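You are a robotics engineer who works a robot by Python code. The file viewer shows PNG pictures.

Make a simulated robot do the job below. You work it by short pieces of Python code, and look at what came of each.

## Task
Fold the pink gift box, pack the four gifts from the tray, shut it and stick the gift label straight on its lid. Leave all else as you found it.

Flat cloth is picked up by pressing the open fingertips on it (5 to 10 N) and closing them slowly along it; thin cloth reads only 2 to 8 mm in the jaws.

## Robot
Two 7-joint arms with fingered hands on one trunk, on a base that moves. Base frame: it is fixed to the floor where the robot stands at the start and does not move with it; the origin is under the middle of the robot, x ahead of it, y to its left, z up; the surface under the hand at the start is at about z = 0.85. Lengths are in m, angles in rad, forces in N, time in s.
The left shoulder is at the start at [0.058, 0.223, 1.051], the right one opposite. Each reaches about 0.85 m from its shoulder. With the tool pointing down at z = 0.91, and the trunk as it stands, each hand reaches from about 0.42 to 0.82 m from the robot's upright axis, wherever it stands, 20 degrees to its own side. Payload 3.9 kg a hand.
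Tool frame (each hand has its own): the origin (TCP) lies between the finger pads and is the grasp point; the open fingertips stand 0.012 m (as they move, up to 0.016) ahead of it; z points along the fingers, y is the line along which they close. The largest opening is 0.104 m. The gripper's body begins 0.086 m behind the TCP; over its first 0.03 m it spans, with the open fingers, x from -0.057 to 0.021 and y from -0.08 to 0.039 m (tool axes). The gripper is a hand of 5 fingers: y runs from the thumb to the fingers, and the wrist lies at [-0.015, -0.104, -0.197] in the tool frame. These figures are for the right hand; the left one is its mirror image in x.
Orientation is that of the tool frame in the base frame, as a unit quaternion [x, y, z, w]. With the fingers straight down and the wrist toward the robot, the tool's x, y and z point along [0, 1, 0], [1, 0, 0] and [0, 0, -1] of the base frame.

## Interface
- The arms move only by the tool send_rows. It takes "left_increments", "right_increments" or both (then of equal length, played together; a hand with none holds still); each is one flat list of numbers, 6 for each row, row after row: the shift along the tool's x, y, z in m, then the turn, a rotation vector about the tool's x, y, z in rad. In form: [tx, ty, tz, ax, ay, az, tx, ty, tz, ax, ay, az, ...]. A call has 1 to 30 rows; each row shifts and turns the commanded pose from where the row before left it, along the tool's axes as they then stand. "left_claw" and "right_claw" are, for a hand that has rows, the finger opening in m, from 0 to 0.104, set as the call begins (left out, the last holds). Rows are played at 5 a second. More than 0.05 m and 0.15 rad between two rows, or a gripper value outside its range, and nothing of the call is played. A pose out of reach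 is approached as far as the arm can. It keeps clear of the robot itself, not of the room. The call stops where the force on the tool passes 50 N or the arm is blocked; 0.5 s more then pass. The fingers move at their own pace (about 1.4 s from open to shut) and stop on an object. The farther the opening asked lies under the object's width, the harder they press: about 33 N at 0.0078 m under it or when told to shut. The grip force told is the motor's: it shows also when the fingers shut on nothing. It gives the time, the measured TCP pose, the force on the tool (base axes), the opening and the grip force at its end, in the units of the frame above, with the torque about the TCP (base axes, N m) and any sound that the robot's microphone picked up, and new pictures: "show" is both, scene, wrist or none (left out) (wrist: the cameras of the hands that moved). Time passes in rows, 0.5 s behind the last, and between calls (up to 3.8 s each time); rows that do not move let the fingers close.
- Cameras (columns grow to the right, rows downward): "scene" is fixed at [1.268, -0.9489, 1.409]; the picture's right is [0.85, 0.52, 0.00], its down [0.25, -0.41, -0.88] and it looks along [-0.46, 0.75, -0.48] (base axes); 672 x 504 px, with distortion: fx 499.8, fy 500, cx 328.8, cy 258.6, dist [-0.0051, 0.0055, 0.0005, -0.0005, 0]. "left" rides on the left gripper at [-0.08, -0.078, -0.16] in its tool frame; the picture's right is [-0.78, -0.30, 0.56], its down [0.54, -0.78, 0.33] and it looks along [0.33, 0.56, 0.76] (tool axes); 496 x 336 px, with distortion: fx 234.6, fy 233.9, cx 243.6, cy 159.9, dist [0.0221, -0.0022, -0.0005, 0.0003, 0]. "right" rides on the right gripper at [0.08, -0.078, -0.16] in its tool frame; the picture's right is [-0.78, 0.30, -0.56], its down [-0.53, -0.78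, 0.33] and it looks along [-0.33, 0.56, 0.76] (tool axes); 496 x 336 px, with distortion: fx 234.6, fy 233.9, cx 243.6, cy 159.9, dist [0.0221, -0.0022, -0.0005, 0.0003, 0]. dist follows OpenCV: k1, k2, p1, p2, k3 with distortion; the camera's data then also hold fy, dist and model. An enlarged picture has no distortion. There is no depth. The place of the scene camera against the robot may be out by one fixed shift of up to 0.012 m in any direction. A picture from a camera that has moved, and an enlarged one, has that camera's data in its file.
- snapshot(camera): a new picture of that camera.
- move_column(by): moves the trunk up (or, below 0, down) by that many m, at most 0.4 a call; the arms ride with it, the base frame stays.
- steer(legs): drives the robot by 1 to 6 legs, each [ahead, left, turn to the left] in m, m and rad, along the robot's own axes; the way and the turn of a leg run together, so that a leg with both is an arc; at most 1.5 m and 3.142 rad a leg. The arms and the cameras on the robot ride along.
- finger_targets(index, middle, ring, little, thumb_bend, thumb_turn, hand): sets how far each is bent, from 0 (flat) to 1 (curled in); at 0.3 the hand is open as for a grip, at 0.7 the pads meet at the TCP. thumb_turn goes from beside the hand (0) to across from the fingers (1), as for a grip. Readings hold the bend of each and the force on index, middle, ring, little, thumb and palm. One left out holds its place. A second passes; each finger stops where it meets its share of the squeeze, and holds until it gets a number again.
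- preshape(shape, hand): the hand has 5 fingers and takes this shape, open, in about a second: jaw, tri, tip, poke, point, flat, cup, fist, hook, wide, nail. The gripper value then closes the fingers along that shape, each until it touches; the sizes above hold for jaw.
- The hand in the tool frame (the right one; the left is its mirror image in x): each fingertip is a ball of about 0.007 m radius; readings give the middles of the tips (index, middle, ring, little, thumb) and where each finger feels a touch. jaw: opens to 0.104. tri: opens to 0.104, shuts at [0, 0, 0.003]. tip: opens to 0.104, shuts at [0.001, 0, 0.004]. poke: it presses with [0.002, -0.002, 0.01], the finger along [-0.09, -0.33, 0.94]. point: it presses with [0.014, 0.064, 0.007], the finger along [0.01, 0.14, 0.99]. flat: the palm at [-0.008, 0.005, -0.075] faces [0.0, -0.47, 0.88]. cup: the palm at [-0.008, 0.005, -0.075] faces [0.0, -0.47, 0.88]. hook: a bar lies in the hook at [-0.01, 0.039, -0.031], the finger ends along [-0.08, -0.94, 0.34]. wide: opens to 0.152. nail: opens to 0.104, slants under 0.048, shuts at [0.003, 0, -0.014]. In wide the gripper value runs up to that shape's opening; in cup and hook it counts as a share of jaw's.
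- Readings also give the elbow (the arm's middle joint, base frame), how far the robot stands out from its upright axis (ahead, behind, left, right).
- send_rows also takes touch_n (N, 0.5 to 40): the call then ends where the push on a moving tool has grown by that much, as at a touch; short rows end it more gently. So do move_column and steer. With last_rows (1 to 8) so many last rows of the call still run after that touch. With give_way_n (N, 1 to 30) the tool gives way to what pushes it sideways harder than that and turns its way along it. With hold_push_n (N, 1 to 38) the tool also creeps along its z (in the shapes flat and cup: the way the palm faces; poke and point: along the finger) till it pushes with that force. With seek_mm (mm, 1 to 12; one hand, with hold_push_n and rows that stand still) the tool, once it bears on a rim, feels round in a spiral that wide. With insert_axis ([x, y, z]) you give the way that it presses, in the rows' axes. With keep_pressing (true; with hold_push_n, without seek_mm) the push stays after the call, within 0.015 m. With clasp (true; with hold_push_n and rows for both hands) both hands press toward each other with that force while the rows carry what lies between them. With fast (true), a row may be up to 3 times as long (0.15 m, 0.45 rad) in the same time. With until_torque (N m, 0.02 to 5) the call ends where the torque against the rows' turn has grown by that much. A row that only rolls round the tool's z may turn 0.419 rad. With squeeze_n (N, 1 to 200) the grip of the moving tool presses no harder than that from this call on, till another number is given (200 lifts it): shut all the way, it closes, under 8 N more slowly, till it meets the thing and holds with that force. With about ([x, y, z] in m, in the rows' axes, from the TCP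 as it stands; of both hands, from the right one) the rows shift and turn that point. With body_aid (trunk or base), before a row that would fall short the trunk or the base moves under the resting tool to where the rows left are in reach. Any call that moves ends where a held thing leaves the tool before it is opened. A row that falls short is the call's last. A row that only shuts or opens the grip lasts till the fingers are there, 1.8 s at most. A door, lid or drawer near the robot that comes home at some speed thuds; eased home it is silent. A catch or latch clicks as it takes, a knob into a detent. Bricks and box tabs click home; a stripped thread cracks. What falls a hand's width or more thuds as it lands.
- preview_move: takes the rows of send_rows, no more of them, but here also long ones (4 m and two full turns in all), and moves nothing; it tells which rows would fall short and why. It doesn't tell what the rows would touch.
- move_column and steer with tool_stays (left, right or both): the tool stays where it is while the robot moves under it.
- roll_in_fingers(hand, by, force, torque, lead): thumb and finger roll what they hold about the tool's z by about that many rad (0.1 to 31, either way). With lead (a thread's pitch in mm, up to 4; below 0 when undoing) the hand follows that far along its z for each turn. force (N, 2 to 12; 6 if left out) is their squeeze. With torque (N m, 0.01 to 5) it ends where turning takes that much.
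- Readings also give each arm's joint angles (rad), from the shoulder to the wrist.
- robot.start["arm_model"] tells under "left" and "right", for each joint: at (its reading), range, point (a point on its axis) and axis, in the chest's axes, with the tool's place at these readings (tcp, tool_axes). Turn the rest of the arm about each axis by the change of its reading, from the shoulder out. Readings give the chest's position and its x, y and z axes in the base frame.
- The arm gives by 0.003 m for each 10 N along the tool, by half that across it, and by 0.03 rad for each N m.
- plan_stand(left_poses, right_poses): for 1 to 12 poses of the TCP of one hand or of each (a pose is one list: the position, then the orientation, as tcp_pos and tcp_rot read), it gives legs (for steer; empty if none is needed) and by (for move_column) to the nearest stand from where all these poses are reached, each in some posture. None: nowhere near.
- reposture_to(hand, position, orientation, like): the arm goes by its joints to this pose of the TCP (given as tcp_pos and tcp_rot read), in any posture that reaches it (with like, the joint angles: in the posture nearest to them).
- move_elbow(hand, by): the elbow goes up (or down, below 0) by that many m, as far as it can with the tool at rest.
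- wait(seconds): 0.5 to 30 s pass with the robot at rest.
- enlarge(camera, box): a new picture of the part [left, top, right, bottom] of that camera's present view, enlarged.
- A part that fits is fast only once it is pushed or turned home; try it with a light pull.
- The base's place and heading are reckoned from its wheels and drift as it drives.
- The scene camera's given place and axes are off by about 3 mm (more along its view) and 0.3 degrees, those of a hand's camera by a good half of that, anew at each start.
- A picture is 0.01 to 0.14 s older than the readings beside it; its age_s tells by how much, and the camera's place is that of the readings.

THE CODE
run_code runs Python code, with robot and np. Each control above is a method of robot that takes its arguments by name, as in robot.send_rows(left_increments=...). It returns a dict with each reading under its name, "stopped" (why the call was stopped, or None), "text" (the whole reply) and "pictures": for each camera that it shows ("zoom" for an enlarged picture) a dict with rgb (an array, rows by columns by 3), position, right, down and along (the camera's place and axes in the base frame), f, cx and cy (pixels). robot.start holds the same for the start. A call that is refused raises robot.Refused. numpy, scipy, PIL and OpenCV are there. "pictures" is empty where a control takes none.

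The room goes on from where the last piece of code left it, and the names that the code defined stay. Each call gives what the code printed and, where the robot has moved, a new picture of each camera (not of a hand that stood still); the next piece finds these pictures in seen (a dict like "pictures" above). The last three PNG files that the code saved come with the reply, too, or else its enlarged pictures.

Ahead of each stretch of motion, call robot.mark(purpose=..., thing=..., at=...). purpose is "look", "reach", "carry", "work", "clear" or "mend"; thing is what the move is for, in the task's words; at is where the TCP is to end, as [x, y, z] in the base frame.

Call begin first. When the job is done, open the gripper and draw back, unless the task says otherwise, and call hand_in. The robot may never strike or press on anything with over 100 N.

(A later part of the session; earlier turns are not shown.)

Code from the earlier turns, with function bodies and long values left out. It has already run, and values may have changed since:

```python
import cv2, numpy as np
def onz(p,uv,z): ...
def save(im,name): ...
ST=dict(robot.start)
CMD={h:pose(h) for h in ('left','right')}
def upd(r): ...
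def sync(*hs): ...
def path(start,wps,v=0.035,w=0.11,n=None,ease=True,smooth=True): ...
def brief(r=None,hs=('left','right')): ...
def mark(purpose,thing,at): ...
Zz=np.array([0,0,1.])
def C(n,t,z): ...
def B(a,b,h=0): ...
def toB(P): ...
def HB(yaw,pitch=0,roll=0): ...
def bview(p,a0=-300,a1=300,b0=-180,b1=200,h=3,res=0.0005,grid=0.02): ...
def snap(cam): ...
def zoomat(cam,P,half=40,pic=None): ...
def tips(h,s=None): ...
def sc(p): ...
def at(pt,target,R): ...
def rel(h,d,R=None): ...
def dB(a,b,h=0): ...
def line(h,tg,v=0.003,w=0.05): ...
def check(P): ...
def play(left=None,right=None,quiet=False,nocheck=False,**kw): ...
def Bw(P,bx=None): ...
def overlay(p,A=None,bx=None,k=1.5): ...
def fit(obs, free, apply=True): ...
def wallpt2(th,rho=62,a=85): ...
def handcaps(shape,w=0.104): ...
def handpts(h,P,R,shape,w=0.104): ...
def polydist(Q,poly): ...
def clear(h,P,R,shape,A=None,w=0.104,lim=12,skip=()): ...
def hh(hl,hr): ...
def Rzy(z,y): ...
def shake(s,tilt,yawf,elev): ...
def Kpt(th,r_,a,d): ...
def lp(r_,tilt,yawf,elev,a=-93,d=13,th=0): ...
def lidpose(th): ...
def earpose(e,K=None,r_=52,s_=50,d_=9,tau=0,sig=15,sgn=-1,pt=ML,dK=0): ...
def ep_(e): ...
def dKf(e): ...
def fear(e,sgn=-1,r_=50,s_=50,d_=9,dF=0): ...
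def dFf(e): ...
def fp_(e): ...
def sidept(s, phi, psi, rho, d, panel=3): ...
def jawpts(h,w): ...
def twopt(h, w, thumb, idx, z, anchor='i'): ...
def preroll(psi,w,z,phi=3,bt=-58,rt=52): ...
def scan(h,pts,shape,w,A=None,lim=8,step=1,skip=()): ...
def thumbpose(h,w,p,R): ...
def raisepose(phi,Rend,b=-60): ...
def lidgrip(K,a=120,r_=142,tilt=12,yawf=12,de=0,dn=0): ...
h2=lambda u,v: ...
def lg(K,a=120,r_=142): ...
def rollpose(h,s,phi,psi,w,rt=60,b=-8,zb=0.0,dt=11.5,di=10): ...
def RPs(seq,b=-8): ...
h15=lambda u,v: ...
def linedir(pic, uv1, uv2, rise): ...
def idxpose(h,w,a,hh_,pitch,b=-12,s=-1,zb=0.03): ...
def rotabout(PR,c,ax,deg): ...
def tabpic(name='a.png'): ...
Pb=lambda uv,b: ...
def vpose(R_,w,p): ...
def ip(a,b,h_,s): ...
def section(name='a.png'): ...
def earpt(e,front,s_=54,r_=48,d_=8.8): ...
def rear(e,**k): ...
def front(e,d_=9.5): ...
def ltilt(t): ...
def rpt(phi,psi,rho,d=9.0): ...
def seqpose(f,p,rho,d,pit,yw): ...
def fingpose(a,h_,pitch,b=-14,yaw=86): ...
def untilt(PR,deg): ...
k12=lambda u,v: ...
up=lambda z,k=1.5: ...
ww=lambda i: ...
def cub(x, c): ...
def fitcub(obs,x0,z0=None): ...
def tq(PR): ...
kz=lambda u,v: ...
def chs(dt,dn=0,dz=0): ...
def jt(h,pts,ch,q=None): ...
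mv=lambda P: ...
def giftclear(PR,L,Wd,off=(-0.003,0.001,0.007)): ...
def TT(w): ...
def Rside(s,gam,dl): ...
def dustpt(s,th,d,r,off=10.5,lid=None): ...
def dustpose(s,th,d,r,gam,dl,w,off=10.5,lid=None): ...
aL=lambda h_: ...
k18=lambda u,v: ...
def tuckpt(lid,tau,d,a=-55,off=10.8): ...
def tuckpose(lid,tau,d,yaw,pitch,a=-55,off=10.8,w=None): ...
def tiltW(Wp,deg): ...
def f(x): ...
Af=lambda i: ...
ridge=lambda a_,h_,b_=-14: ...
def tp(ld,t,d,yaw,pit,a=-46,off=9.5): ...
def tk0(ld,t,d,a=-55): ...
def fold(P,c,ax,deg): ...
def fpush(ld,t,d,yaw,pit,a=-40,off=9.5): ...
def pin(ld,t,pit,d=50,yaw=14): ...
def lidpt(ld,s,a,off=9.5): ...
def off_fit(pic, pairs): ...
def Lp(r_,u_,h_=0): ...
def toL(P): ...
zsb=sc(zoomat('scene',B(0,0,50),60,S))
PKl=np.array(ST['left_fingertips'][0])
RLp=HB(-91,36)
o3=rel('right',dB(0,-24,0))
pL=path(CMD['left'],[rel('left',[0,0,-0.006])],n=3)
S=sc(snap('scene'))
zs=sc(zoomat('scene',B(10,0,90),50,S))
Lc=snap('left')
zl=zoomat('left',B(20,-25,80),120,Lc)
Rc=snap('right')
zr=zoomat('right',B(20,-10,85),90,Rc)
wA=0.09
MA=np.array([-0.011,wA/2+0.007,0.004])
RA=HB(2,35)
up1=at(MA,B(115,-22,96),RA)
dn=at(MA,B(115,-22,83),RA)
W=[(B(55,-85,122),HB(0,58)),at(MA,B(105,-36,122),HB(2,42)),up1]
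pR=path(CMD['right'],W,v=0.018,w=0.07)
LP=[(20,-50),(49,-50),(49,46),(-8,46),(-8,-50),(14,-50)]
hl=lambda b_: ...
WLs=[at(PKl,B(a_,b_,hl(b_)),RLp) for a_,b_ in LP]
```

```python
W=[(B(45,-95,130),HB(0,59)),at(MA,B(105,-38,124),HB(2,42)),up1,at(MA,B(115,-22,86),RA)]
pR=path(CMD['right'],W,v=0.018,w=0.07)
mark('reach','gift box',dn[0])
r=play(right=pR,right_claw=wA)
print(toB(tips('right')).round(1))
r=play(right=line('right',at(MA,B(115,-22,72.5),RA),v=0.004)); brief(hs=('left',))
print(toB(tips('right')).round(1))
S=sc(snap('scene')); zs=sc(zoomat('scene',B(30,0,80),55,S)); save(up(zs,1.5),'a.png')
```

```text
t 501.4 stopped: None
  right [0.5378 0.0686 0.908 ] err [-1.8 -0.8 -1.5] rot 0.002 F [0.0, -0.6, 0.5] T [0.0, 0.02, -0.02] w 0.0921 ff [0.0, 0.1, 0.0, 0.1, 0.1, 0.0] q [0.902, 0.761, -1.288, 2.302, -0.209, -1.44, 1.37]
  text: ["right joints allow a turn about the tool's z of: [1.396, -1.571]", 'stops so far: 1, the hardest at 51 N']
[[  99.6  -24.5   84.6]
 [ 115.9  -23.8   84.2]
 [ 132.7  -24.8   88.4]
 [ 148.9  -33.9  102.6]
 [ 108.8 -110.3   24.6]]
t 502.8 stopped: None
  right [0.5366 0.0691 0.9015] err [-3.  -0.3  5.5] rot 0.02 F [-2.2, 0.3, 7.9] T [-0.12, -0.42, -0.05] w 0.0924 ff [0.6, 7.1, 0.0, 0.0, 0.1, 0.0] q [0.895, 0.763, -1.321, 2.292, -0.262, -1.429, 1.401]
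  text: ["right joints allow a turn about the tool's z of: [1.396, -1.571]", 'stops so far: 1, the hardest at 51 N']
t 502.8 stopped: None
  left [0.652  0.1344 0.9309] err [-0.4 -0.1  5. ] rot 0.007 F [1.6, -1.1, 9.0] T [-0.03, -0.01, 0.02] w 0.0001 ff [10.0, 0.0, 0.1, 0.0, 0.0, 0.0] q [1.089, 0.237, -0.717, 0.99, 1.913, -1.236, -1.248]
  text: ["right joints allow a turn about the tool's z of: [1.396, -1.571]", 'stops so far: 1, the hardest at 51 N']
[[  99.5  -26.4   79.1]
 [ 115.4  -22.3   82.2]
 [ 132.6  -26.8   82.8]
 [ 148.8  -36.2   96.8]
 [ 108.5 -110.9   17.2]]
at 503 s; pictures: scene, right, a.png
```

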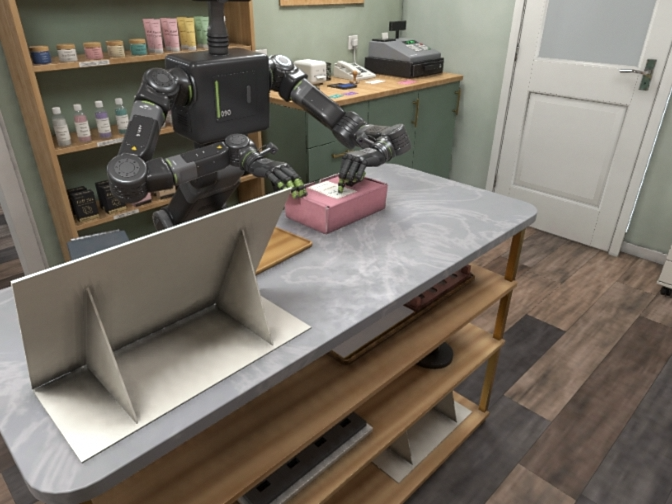

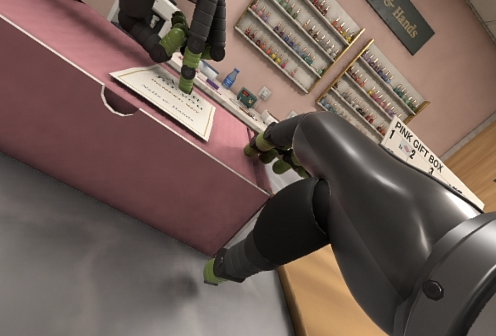

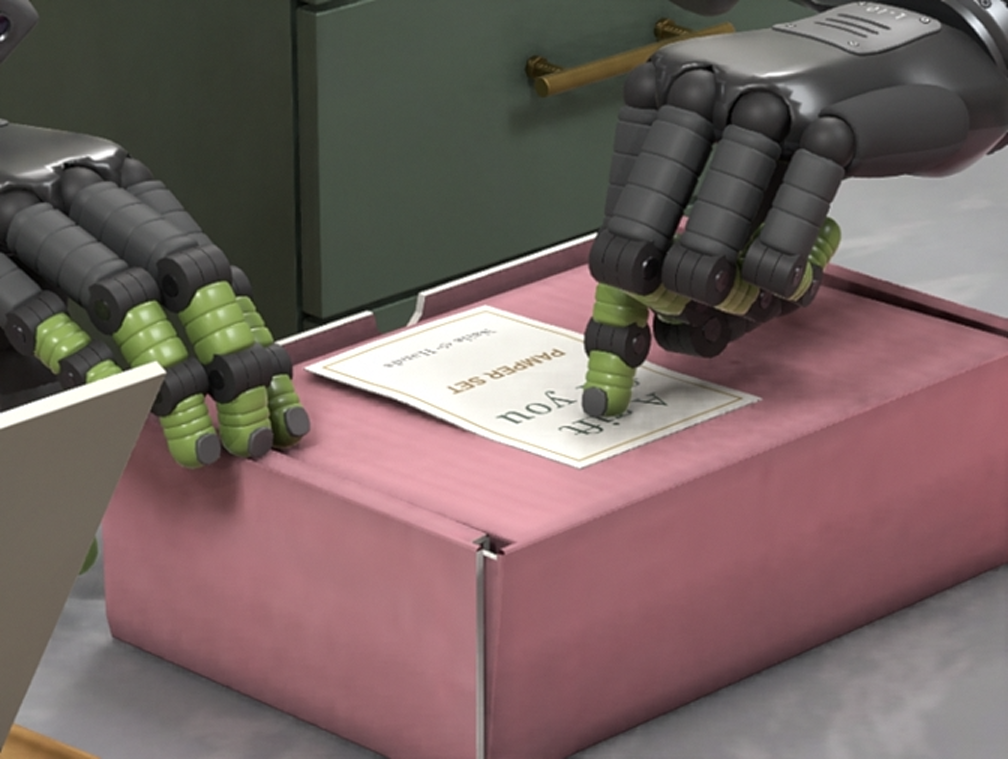

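```python
mark('work','gift box',CMD['right'][0]-Zz*0.007)
r=play(right=line('right',rel('right',[0,0,-0.007]),v=0.004),left=line('left',rel('left',[0,0,0.003]),v=0.0015))
print(toB(tips('right')).round(1))
h0=toB(CMD['left'][0]+CMD['left'][1]@PKl); print(h0)
RLs=HB(-91,33)
tg=at(PKl,B(20,-50,h0[2]-2.6),RLs)
mark('work','gift label',tg[0])
r=play(left=path(CMD['left'],[tg],v=0.009),hold_push_n=5); brief(hs=('right',))
print(toB(tips('left')).round(1)[0])
S=sc(snap('scene')); zs=sc(zoomat('scene',B(30,0,80),55,S)); save(up(zs,1.5),'a.png')
Rc=snap('right'); zr=zoomat('right',B(20,0,78),75,Rc); save(up(zr,1.8),'c.png')
```

```text
t 503.9 stopped: None
  left [0.6515 0.1349 0.9314] err [-0.9  0.4  2.5] rot 0.003 F [0.3, -1.6, 4.7] T [-0.08, 0.02, 0.05] w 0.0001 ff [5.3, 0.0, 0.1, 0.1, 0.0, 0.1] q [1.091, 0.236, -0.717, 0.988, 1.909, -1.237, -1.244]
  right [0.5359 0.0705 0.9   ] err [-3.7  1.1 11. ] rot 0.04 F [-3.1, 1.2, 14.6] T [-0.28, -0.84, -0.01] w 0.0938 ff [0.7, 14.6, 0.0, 0.0, 0.0, 0.0] q [0.881, 0.763, -1.328, 2.288, -0.302, -1.421, 1.414]
  text: ["left joints allow a turn about the tool's z of: [0.524, -3.665]", "right joints allow a turn about the tool's z of: [1.396, -1.571]", 'stops so far: 1, the hardest at 51 N']
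[[  98.2  -27.2   79.2]
 [ 115.3  -23.    81.2]
 [ 131.4  -28.3   82.1]
 [ 147.7  -38.    95.8]
 [ 107.3 -111.2   14.9]]
[18.2523 25.5251 77.1135]
t 506.5 stopped: None
  left [0.5785 0.1517 0.9291] err [0. 0. 0.] rot 0.0 F [2.3, -1.2, 6.7] T [-0.04, 0.01, 0.04] w 0.0001 ff [7.1, 0.0, 0.0, 0.0, 0.0, 0.1] q [0.942, 0.386, -0.749, 1.445, 1.81, -1.127, -0.991]
  text: ["left joints allow a turn about the tool's z of: [2.094, -3.491]", 'stops so far: 1, the hardest at 51 N']
t 506.5 stopped: None
  right [0.5393 0.0706 0.9022] err [-0.3  1.2 13.2] rot 0.045 F [1.6, -0.7, 18.5] T [-0.3, -0.82, -0.03] w 0.0922 ff [0.0, 18.4, 0.0, 0.0, 0.1, 0.0] q [0.883, 0.763, -1.326, 2.285, -0.305, -1.417, 1.412]
  text: ["left joints allow a turn about the tool's z of: [2.094, -3.491]", 'stops so far: 1, the hardest at 51 N']
[ 19.1 -51.2  76.9]
at 506 s; pictures: scene, left, a.png, c.png
```

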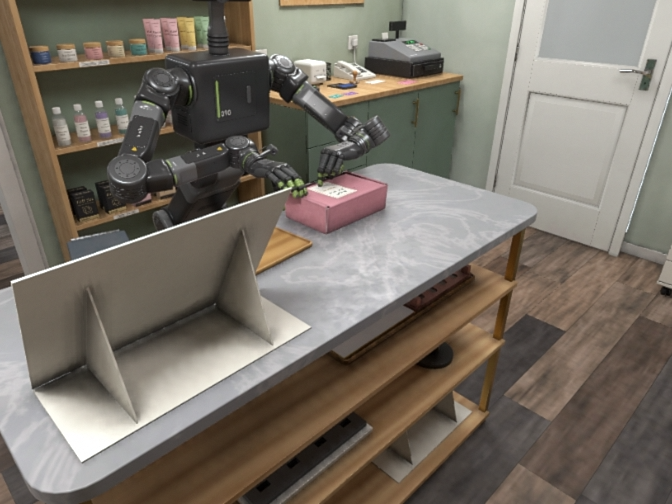

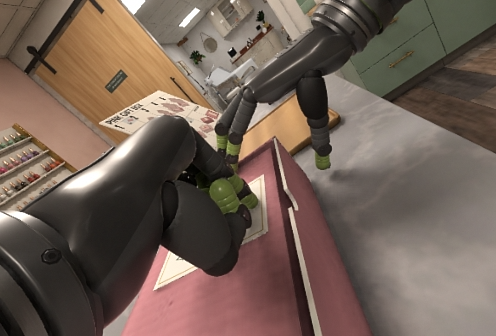

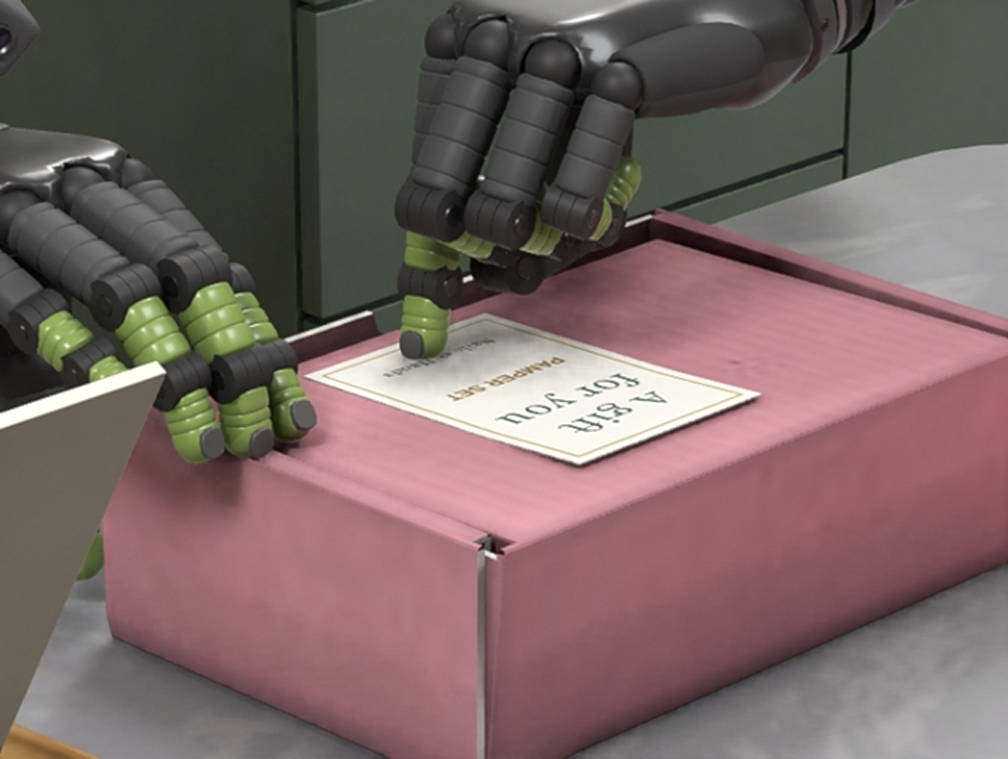

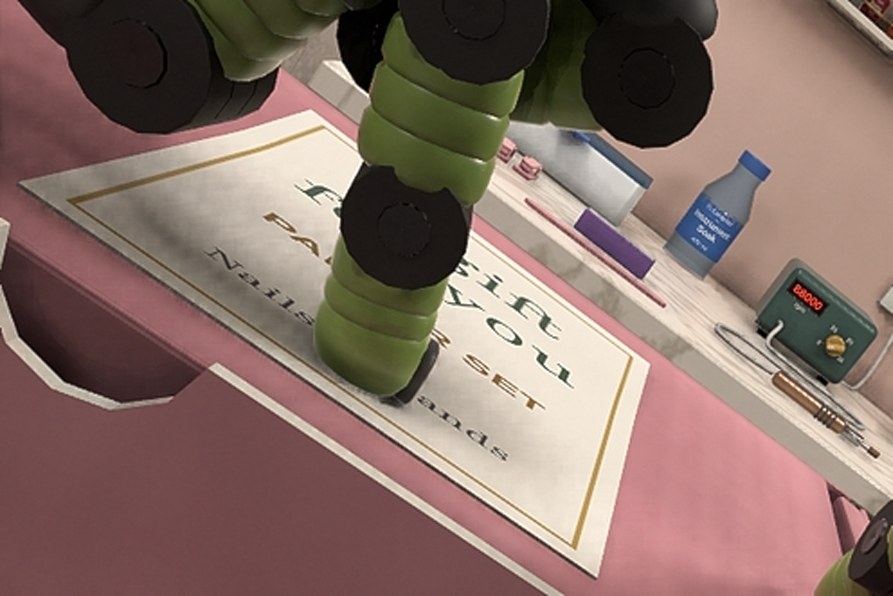

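```python
hl=lambda b_:76.9+0.037*(b_+51)
RLs=CMD['left'][1]
LP=[(50,-49),(50,47),(-9,47),(-9,-49),(10,-49)]
pts=[]; st=CMD['left']
for (a_,b_),n_ in zip(LP,(4,9,6,9,2)):
    tg=at(PKl,B(a_,b_,hl(b_)),RLs); pts+=path(st,[tg],n=n_,ease=n_>3); st=tg
print(len(pts))
mark('work','gift label',st[0])
r=play(left=pts,hold_push_n=6); brief(hs=('right',)); print(r.get('heard'))
print(toB(tips('left')).round(1)[0])
S=sc(snap('scene')); zs=sc(zoomat('scene',B(30,0,80),55,S)); save(up(zs,1.5),'a.png')
Rc=snap('right'); zr=zoomat('right',B(20,0,78),75,Rc); save(up(zr,1.8),'c.png')
zs3=sc(zoomat('scene',B(20,5,76),30,S)); save(up(zs3,1.5),'b.png')
```

```text
30
t 513.0 stopped: None
  left [0.5823 0.1635 0.9319] err [0. 0. 0.] rot 0.0 F [0.0, 1.8, 4.8] T [0.04, 0.02, -0.01] w 0.0001 ff [4.7, 0.1, 0.0, 0.0, 0.0, 0.1] q [0.916, 0.374, -0.675, 1.449, 1.77, -1.194, -0.981]
  text: ["left joints allow a turn about the tool's z of: [2.094, -3.491]", 'stops so far: 1, the hardest at 51 N']
t 513.0 stopped: None
  right [0.539  0.0699 0.9016] err [-0.6  0.5 12.6] rot 0.046 F [4.0, -2.2, 19.3] T [-0.27, -0.81, -0.03] w 0.092 ff [0.0, 18.8, 0.0, 0.0, 0.1, 0.0] q [0.885, 0.763, -1.325, 2.283, -0.304, -1.417, 1.412]
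  text: ["left joints allow a turn about the tool's z of: [2.094, -3.491]", 'stops so far: 1, the hardest at 51 N']
None
[ -3.5 -52.4  78.6]
at 513 s; pictures: scene, left, a.png, c.png, b.png
```

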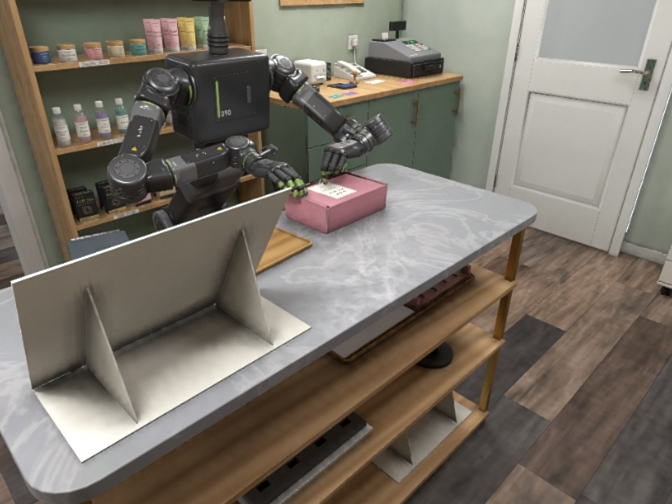

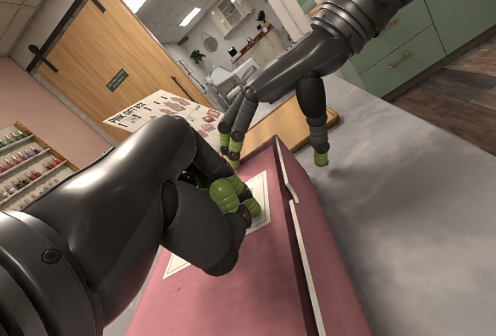

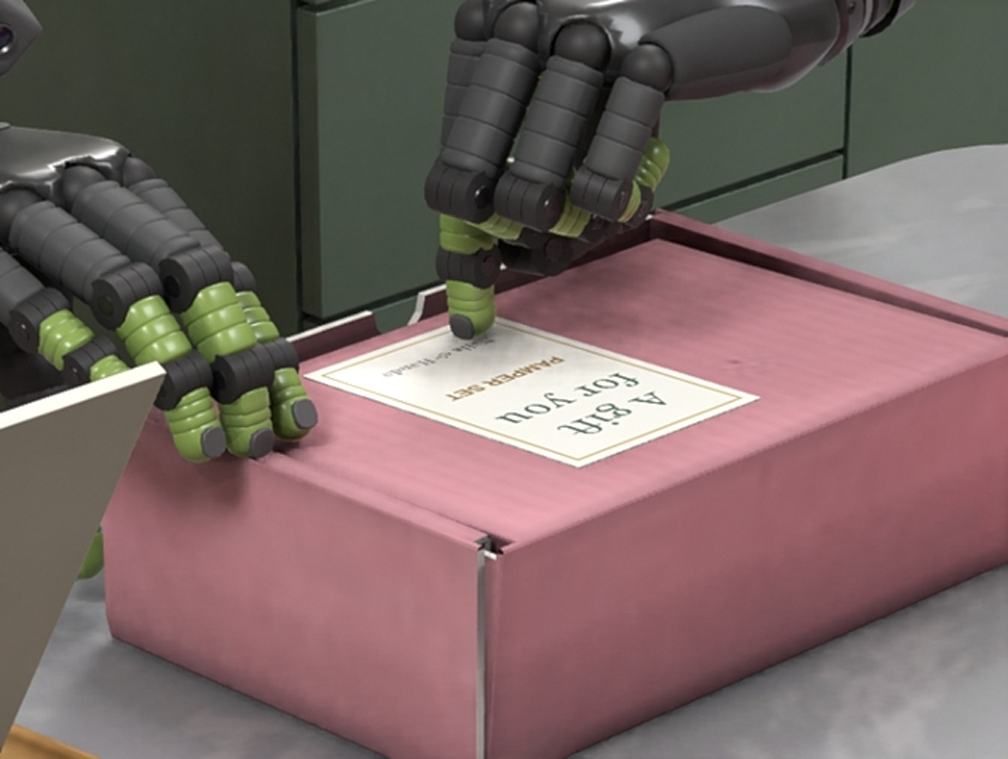

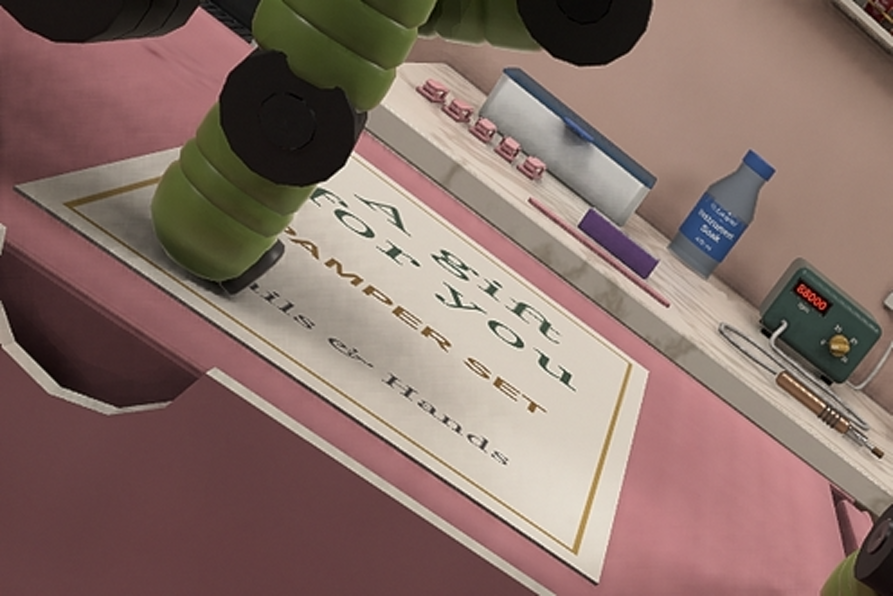

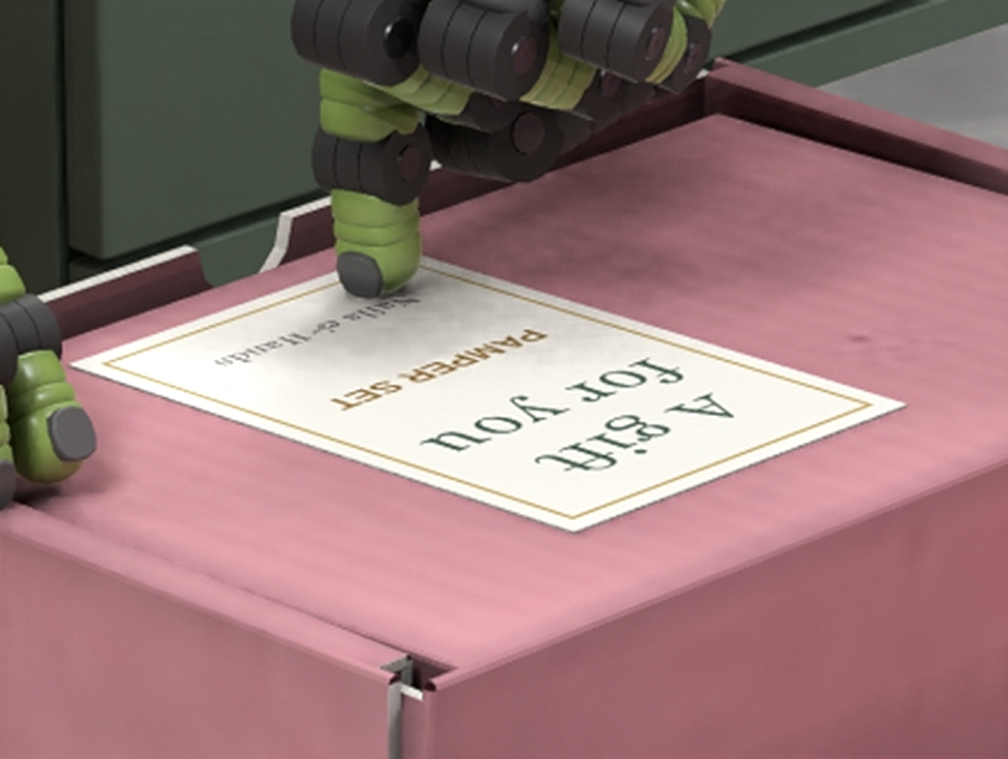

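```python
z1=zoomat('right',B(45,-56,73),28,Rc); save(up(z1,2),'a.png')
z2=zoomat('right',B(-8,-56,73),28,Rc); save(up(z2,2),'b.png')
z3=zoomat('right',B(50,20,76),28,Rc); save(up(z3,2),'c.png')
print(ST['left_fingertips'][0], ST['left_bend'])
```

```text
[-0.0049, -0.0081, -0.0013] [0.74, 0.93, 0.95, 0.96, 1.0, 1.0]
at 513 s; pictures: a.png, b.png, c.png
```

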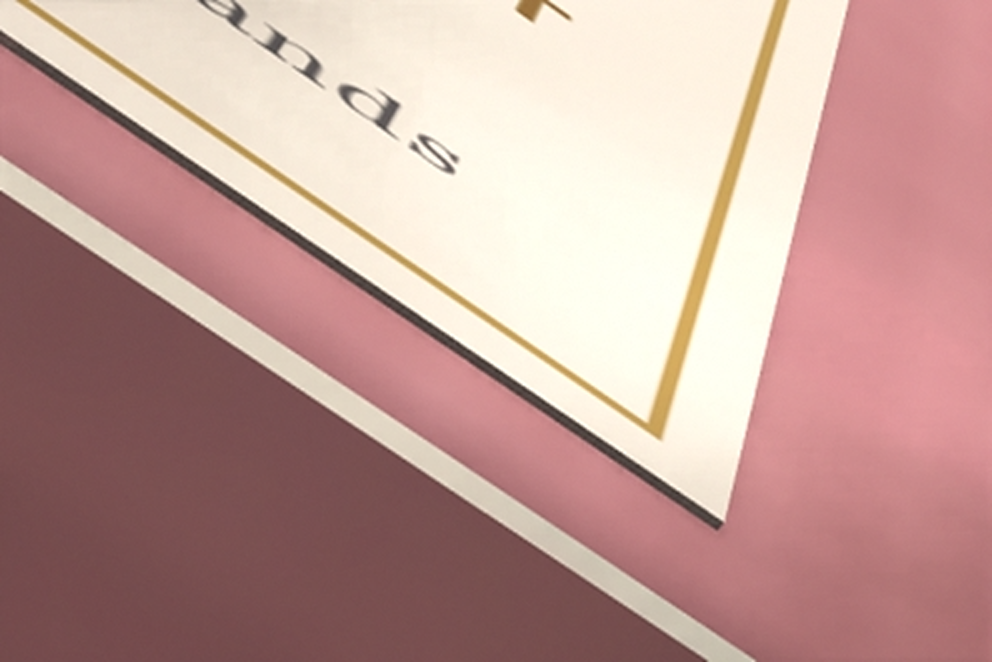

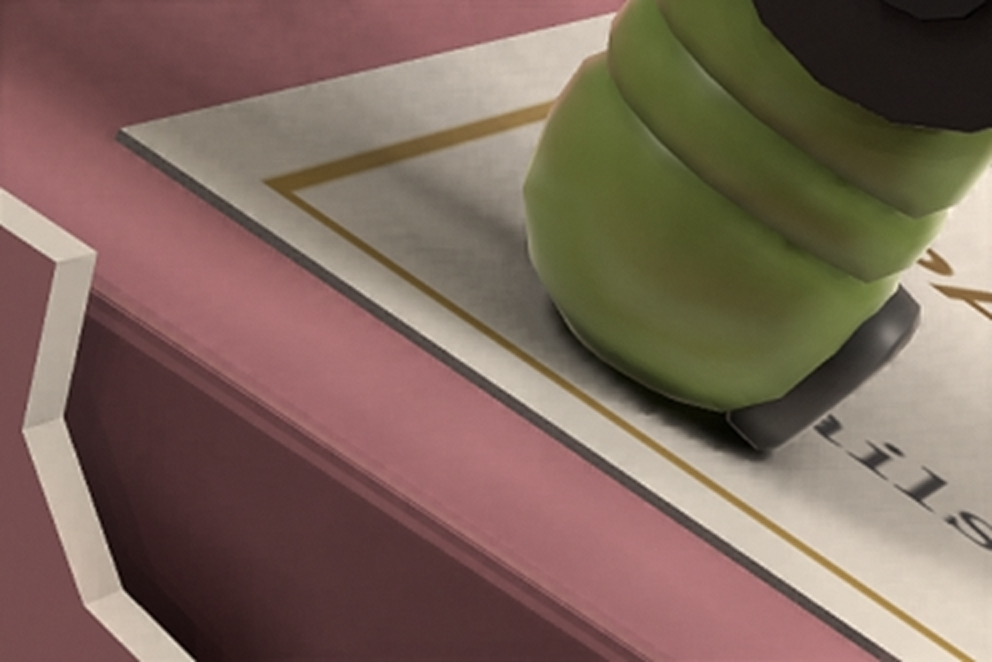

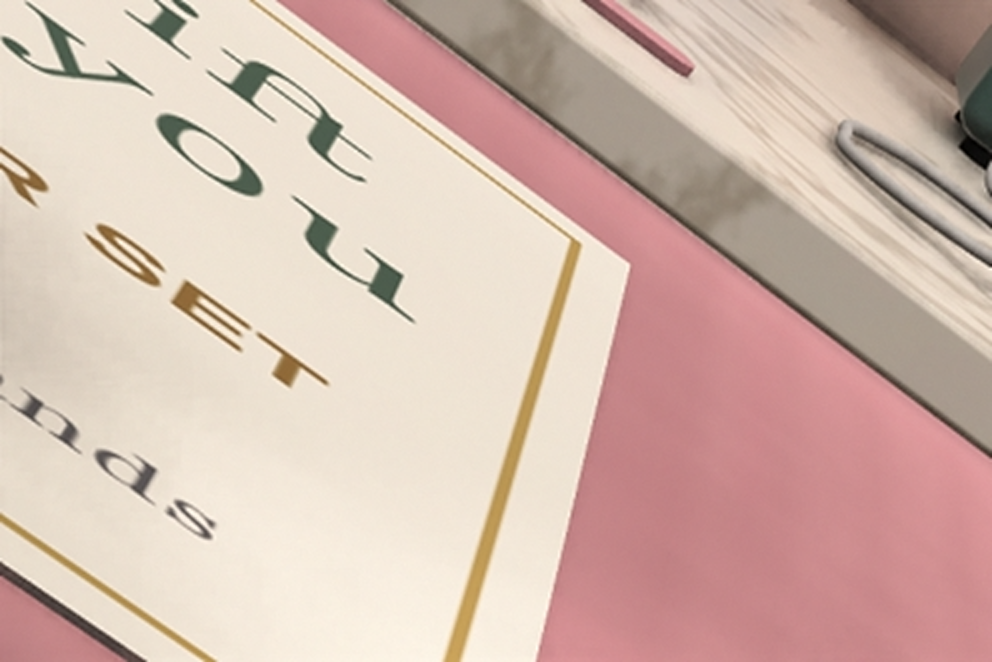

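```python
sync('left')
WLe=[rel('left',[0,0,0.025]),(B(-60,-10,170),HB(-85,33)),(B(-130,0,215),HB(-80,30))]
r1=rel('right',[0,0,0.016]); r2=rel('right',[0,0,0.05])
WRe=[r2,(B(135,-150,170),HB(2,38))]
pL=path(CMD['left'],WLe,v=0.02)
pR=[CMD['right']]*2+path(CMD['right'],[r1],n=4,ease=False)+path(r1,WRe,v=0.022)
print(len(pL),len(pR))
for P,R in pR[5:]: print(clear('right',P,R,'jaw',w=0.09,lim=10,skip=('eFR','eKR','dR','R3')),end=' ; ')
mark('clear','gift box',WRe[-1][0])
r=play(left=pL,right=pR)
r=upd(robot.preshape(shape='jaw',hand='left')); print(r['stopped'],r['left_grip_width'],r['right_grip_width'])
S=sc(snap('scene')); zsb=sc(zoomat('scene',B(0,0,50),60,S)); save(up(zsb,1.4),'a.png')
Lc=snap('left'); Rc=snap('right')
save(bview(zsb,-150,150,-110,110,h=74,res=0.0003,grid=0.02),'b.png')
zl=zoomat('left',B(10,0,75),130,Lc)
save(bview(zl,-150,150,-110,110,h=74,res=0.0003,grid=0.02),'c.png')
```

```text
12 15
R1/m2:-2 R1/r2:6 R2/m2:-6 R2/i2:5 R2/r2:6 lid/i2:0 lid/m2:3 ; R1/m2:4 R2/m2:1 R2/i2:8 lid/i2:7 lid/m2:9 ;  ;  ;  ;  ;  ;  ;  ;  ; Traceback (most recent call last):
  File "code317", line 10, in <module>
    r=play(left=pL,right=pR)
  File "code46", line 18, in play
    if e: raise Short(e)
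          ^^^^^^^^^^^^^^
Short: right hand would fall short: row 12, 13, 14, 15 (row 12: joint 4 at its end (1 is at the shoulder); short by 0.005 m and 0.0 rad; the last pose is in reach with the trunk moved by -0.25 m; with body_aid the robot looks for a place from which the rows are in reach)
at 513 s; pictures: scene
```

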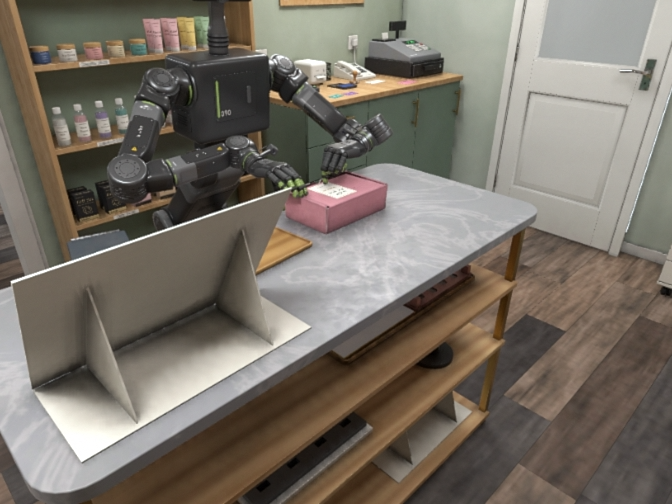

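```python
WRe=[r2,(B(185,-70,200),HB(2,45))]
pR=[CMD['right']]*2+path(CMD['right'],[r1],n=4,ease=False)+path(r1,WRe,v=0.022)
print(len(pL),len(pR),check({'left':pL+[pL[-1]]*(len(pR)-len(pL)),'right':pR}))
mark('clear','gift box',WRe[-1][0])
r=play(left=pL,right=pR)
r=upd(robot.preshape(shape='jaw',hand='left')); print(r['stopped'],r['left_grip_width'],r['right_grip_width'])
S=sc(snap('scene')); zsb=sc(zoomat('scene',B(0,0,50),60,S)); save(up(zsb,1.4),'a.png')
Lc=snap('left'); Rc=snap('right')
save(bview(zsb,-150,150,-110,110,h=74,res=0.0003,grid=0.02),'b.png')
zl=zoomat('left',B(10,0,75),130,Lc)
save(bview(zl,-150,150,-110,110,h=74,res=0.0003,grid=0.02),'c.png')
```

```text
12 16 None
t 516.7 stopped: None
  left [0.6609 0.2802 1.0608] err [ 0.9 -2.6 -4.2] rot 0.005 F [-0.5, -0.5, 0.1] T [-0.01, 0.01, 0.0] w 0.0001 ff [0.0, 0.1, 0.0, 0.0, 0.0, 0.0] q [1.145, 0.583, -0.541, 1.408, 1.847, -1.354, -0.789]
  right [ 0.5187 -0.0067  1.0481] err [ 0.3  0.4 -1.9] rot 0.005 F [-0.1, 0.7, -0.2] T [-0.01, -0.01, 0.02] w 0.0924 ff [0.0, 0.0, 0.1, 0.0, 0.1, 0.0] q [1.07, 1.084, -1.059, 2.508, 0.047, -1.335, 1.326]
  text: ["left joints allow a turn about the tool's z of: [1.92, -3.84]", "right joints allow a turn about the tool's z of: [0.698, -5.236]", 'stops so far: 1, the hardest at 51 N']
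None 0.0968 0.0924
at 518 s; pictures: scene, right, left, a.png, b.png, c.png
```

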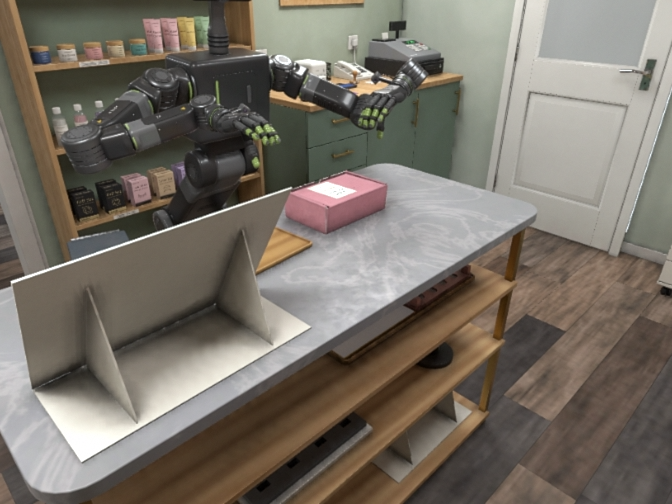

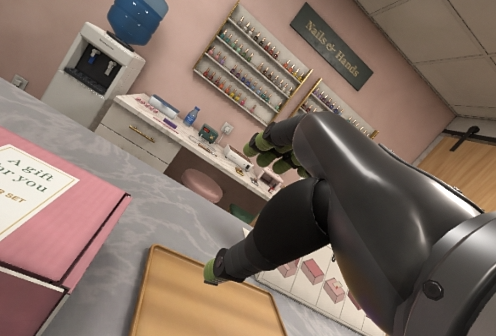

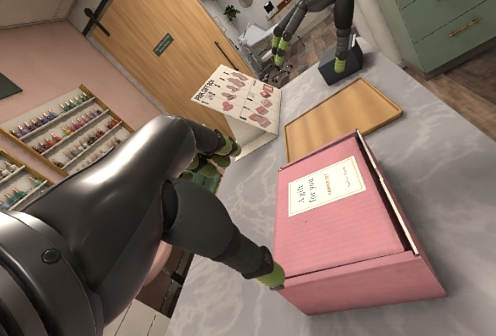

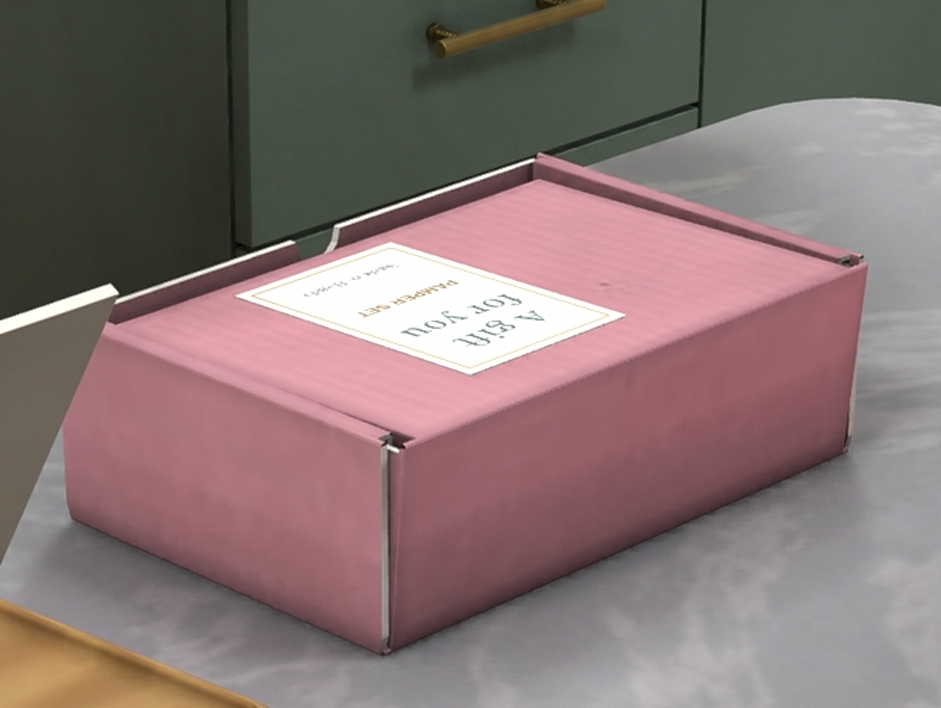

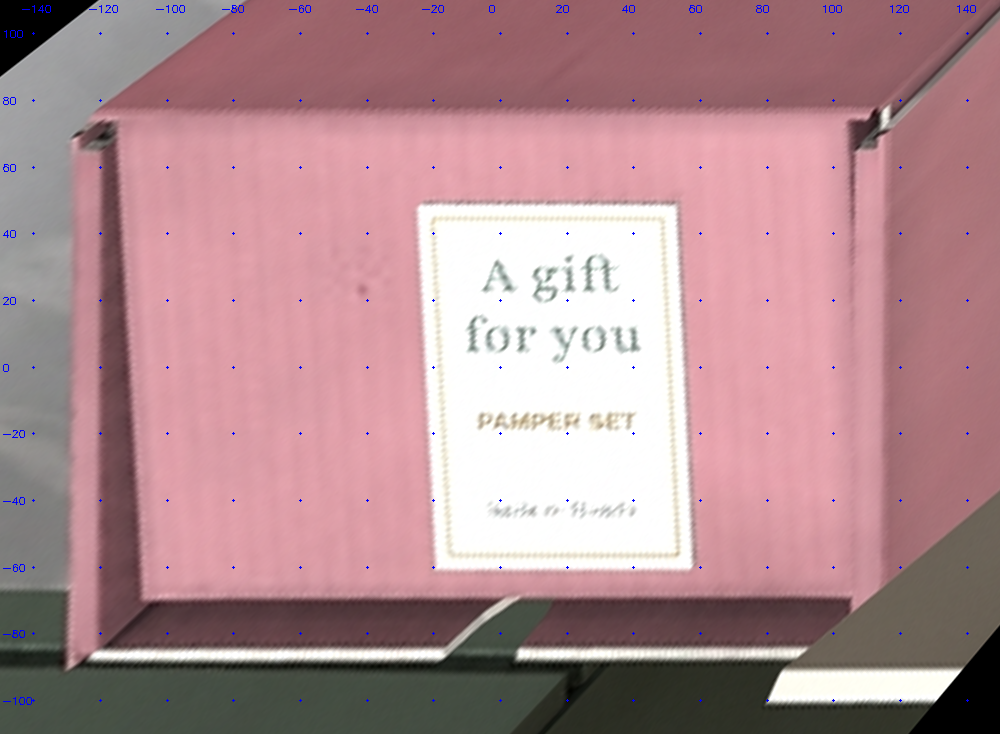

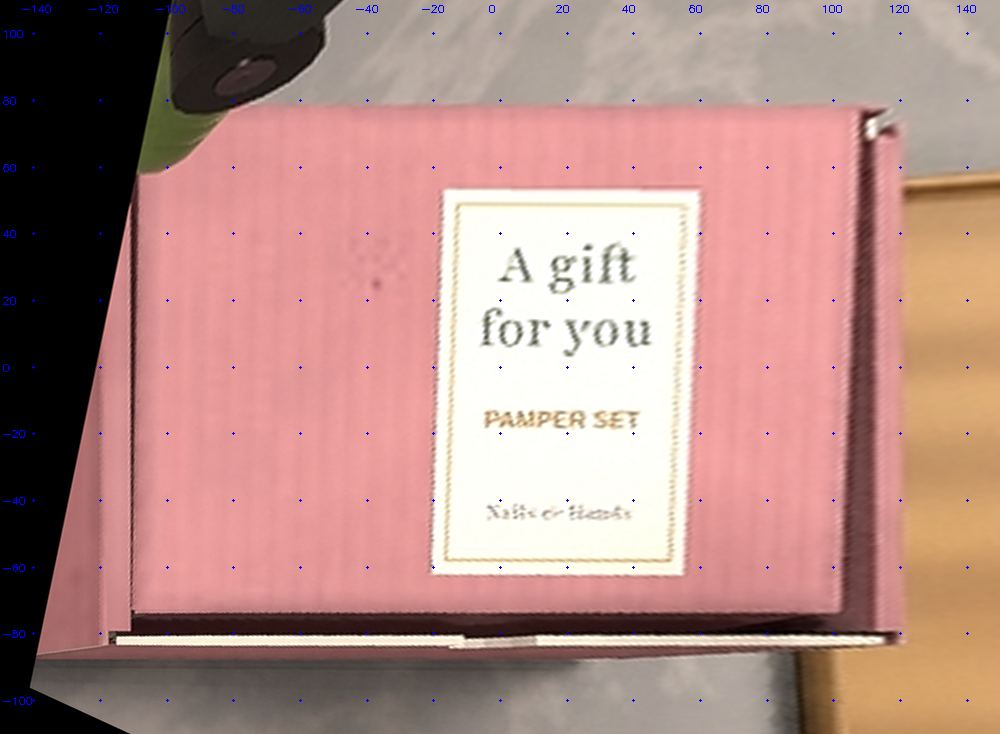

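```python
S=snap('scene')
p0=robot.start.get('pictures',{}).get('scene')
print(p0 is not None)
if p0 is not None:
    a0=p0['rgb']; a1=S['rgb']
    d=np.abs(a0.astype(int)-a1.astype(int)).max(2).clip(0,80)*3
    save(np.vstack([np.hstack([a0,a1]),np.hstack([np.repeat(d[...,None],3,2).astype(np.uint8),np.zeros_like(a1)])]),'a.png')
zt=zoomat('left',C(0.5,-0.1,0.87),70); save(up(zt,1.8),'b.png')
```

```text
True
at 518 s; pictures: a.png, b.png
```

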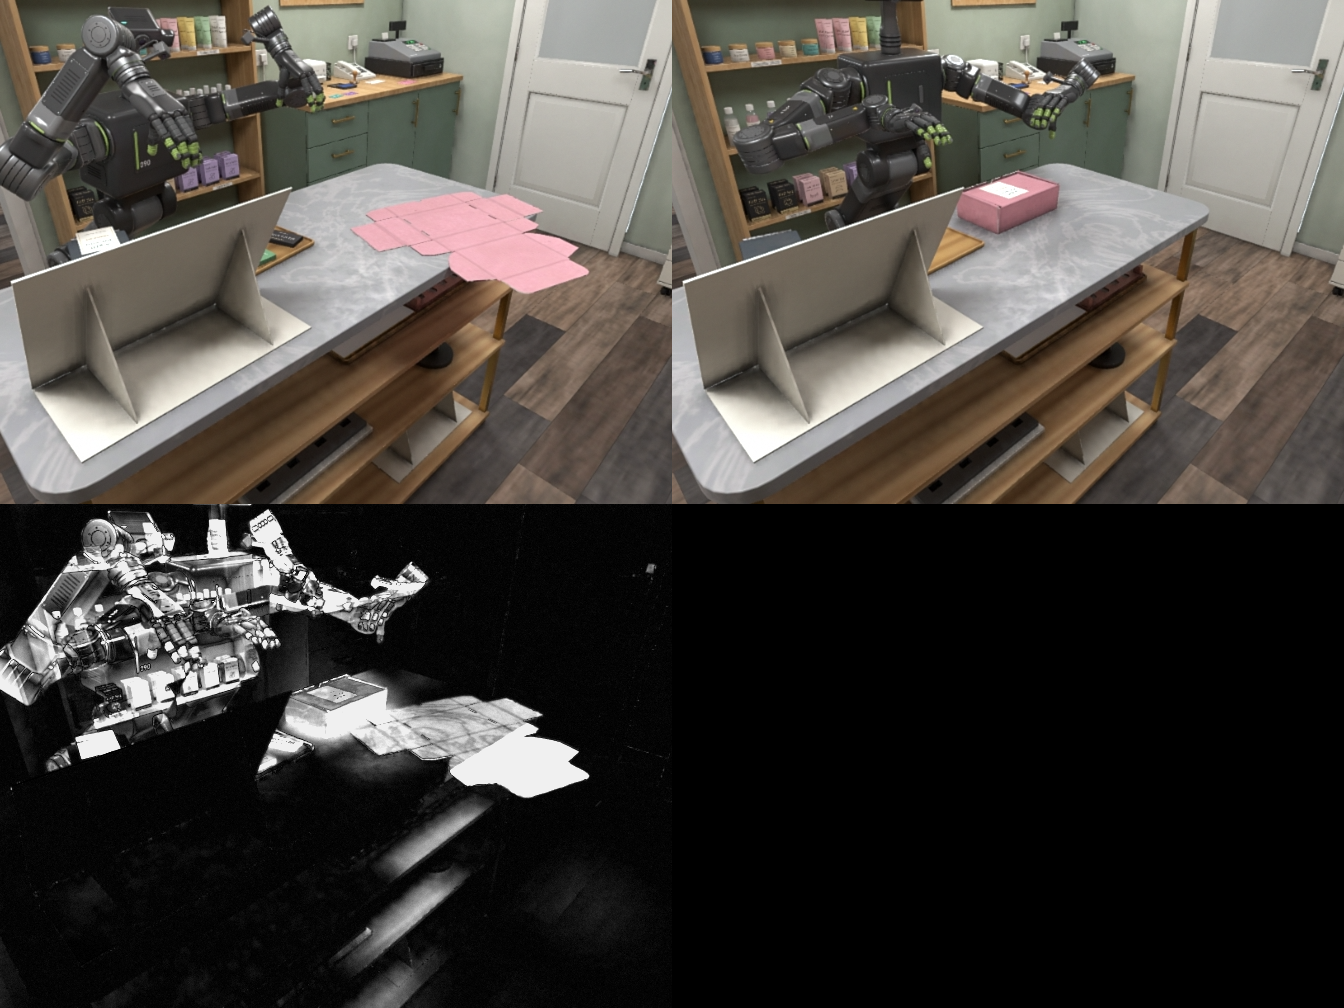

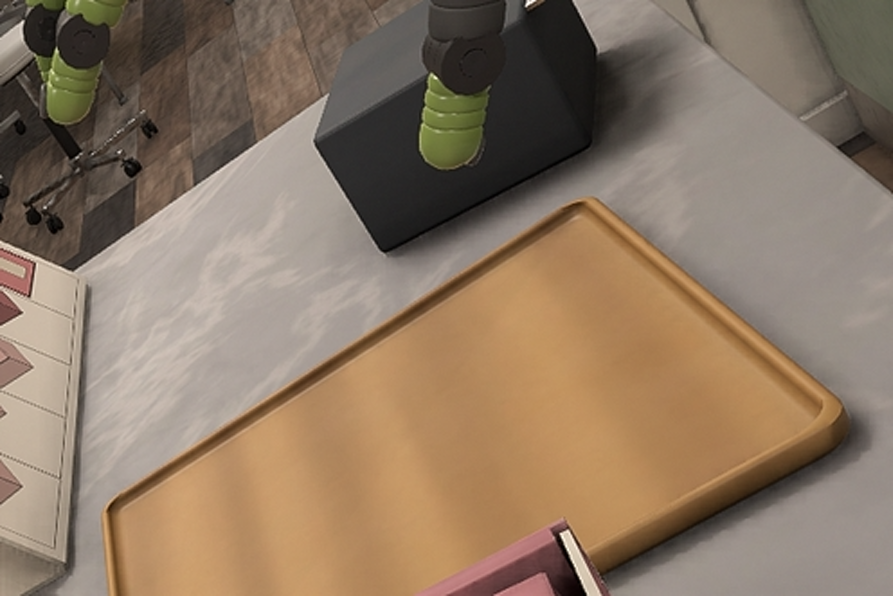

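```python
c0=cv2.resize(a0[215:285,245:335],None,fx=6,fy=6,interpolation=cv2.INTER_CUBIC); c1=cv2.resize(a1[215:285,245:335],None,fx=6,fy=6,interpolation=cv2.INTER_CUBIC)
save(np.hstack([c0,c1]),'a.png')
def tipx(a):
    s=a[232:262,285:325].astype(int); m=(s[...,0]-s[...,2]>45)&(s[...,1]-s[...,2]>22)
    ys,xs=np.nonzero(m); x=xs.max(); return np.array([x+285,ys[xs>=x-1].mean()+232])
u0,u1=tipx(a0),tipx(a1); print(u0,u1,(onz(S,u1,0.862)-onz(S,u0,0.862))*1000)
```

```text
[313.  241.5] [311. 243.] [[ 0.2505 -9.3244  0.    ]]
at 518 s; pictures: a.png
```

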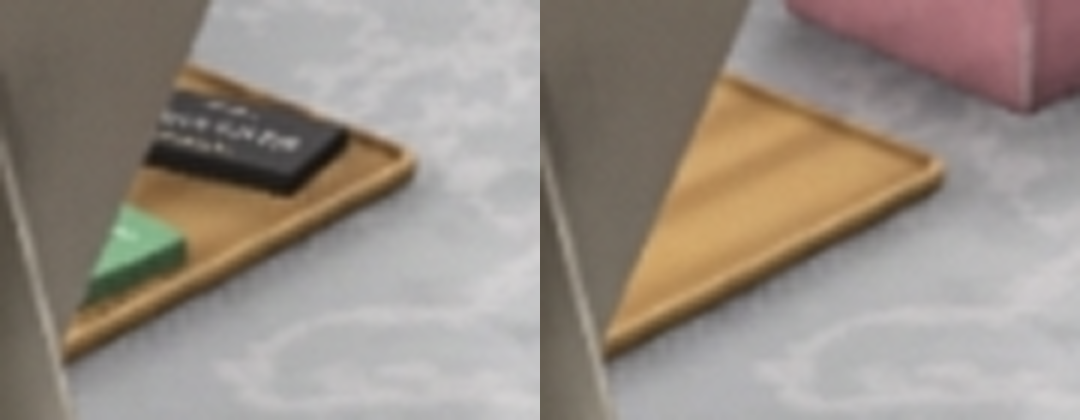

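Request:
hand_in()

```text
Handed in.
```

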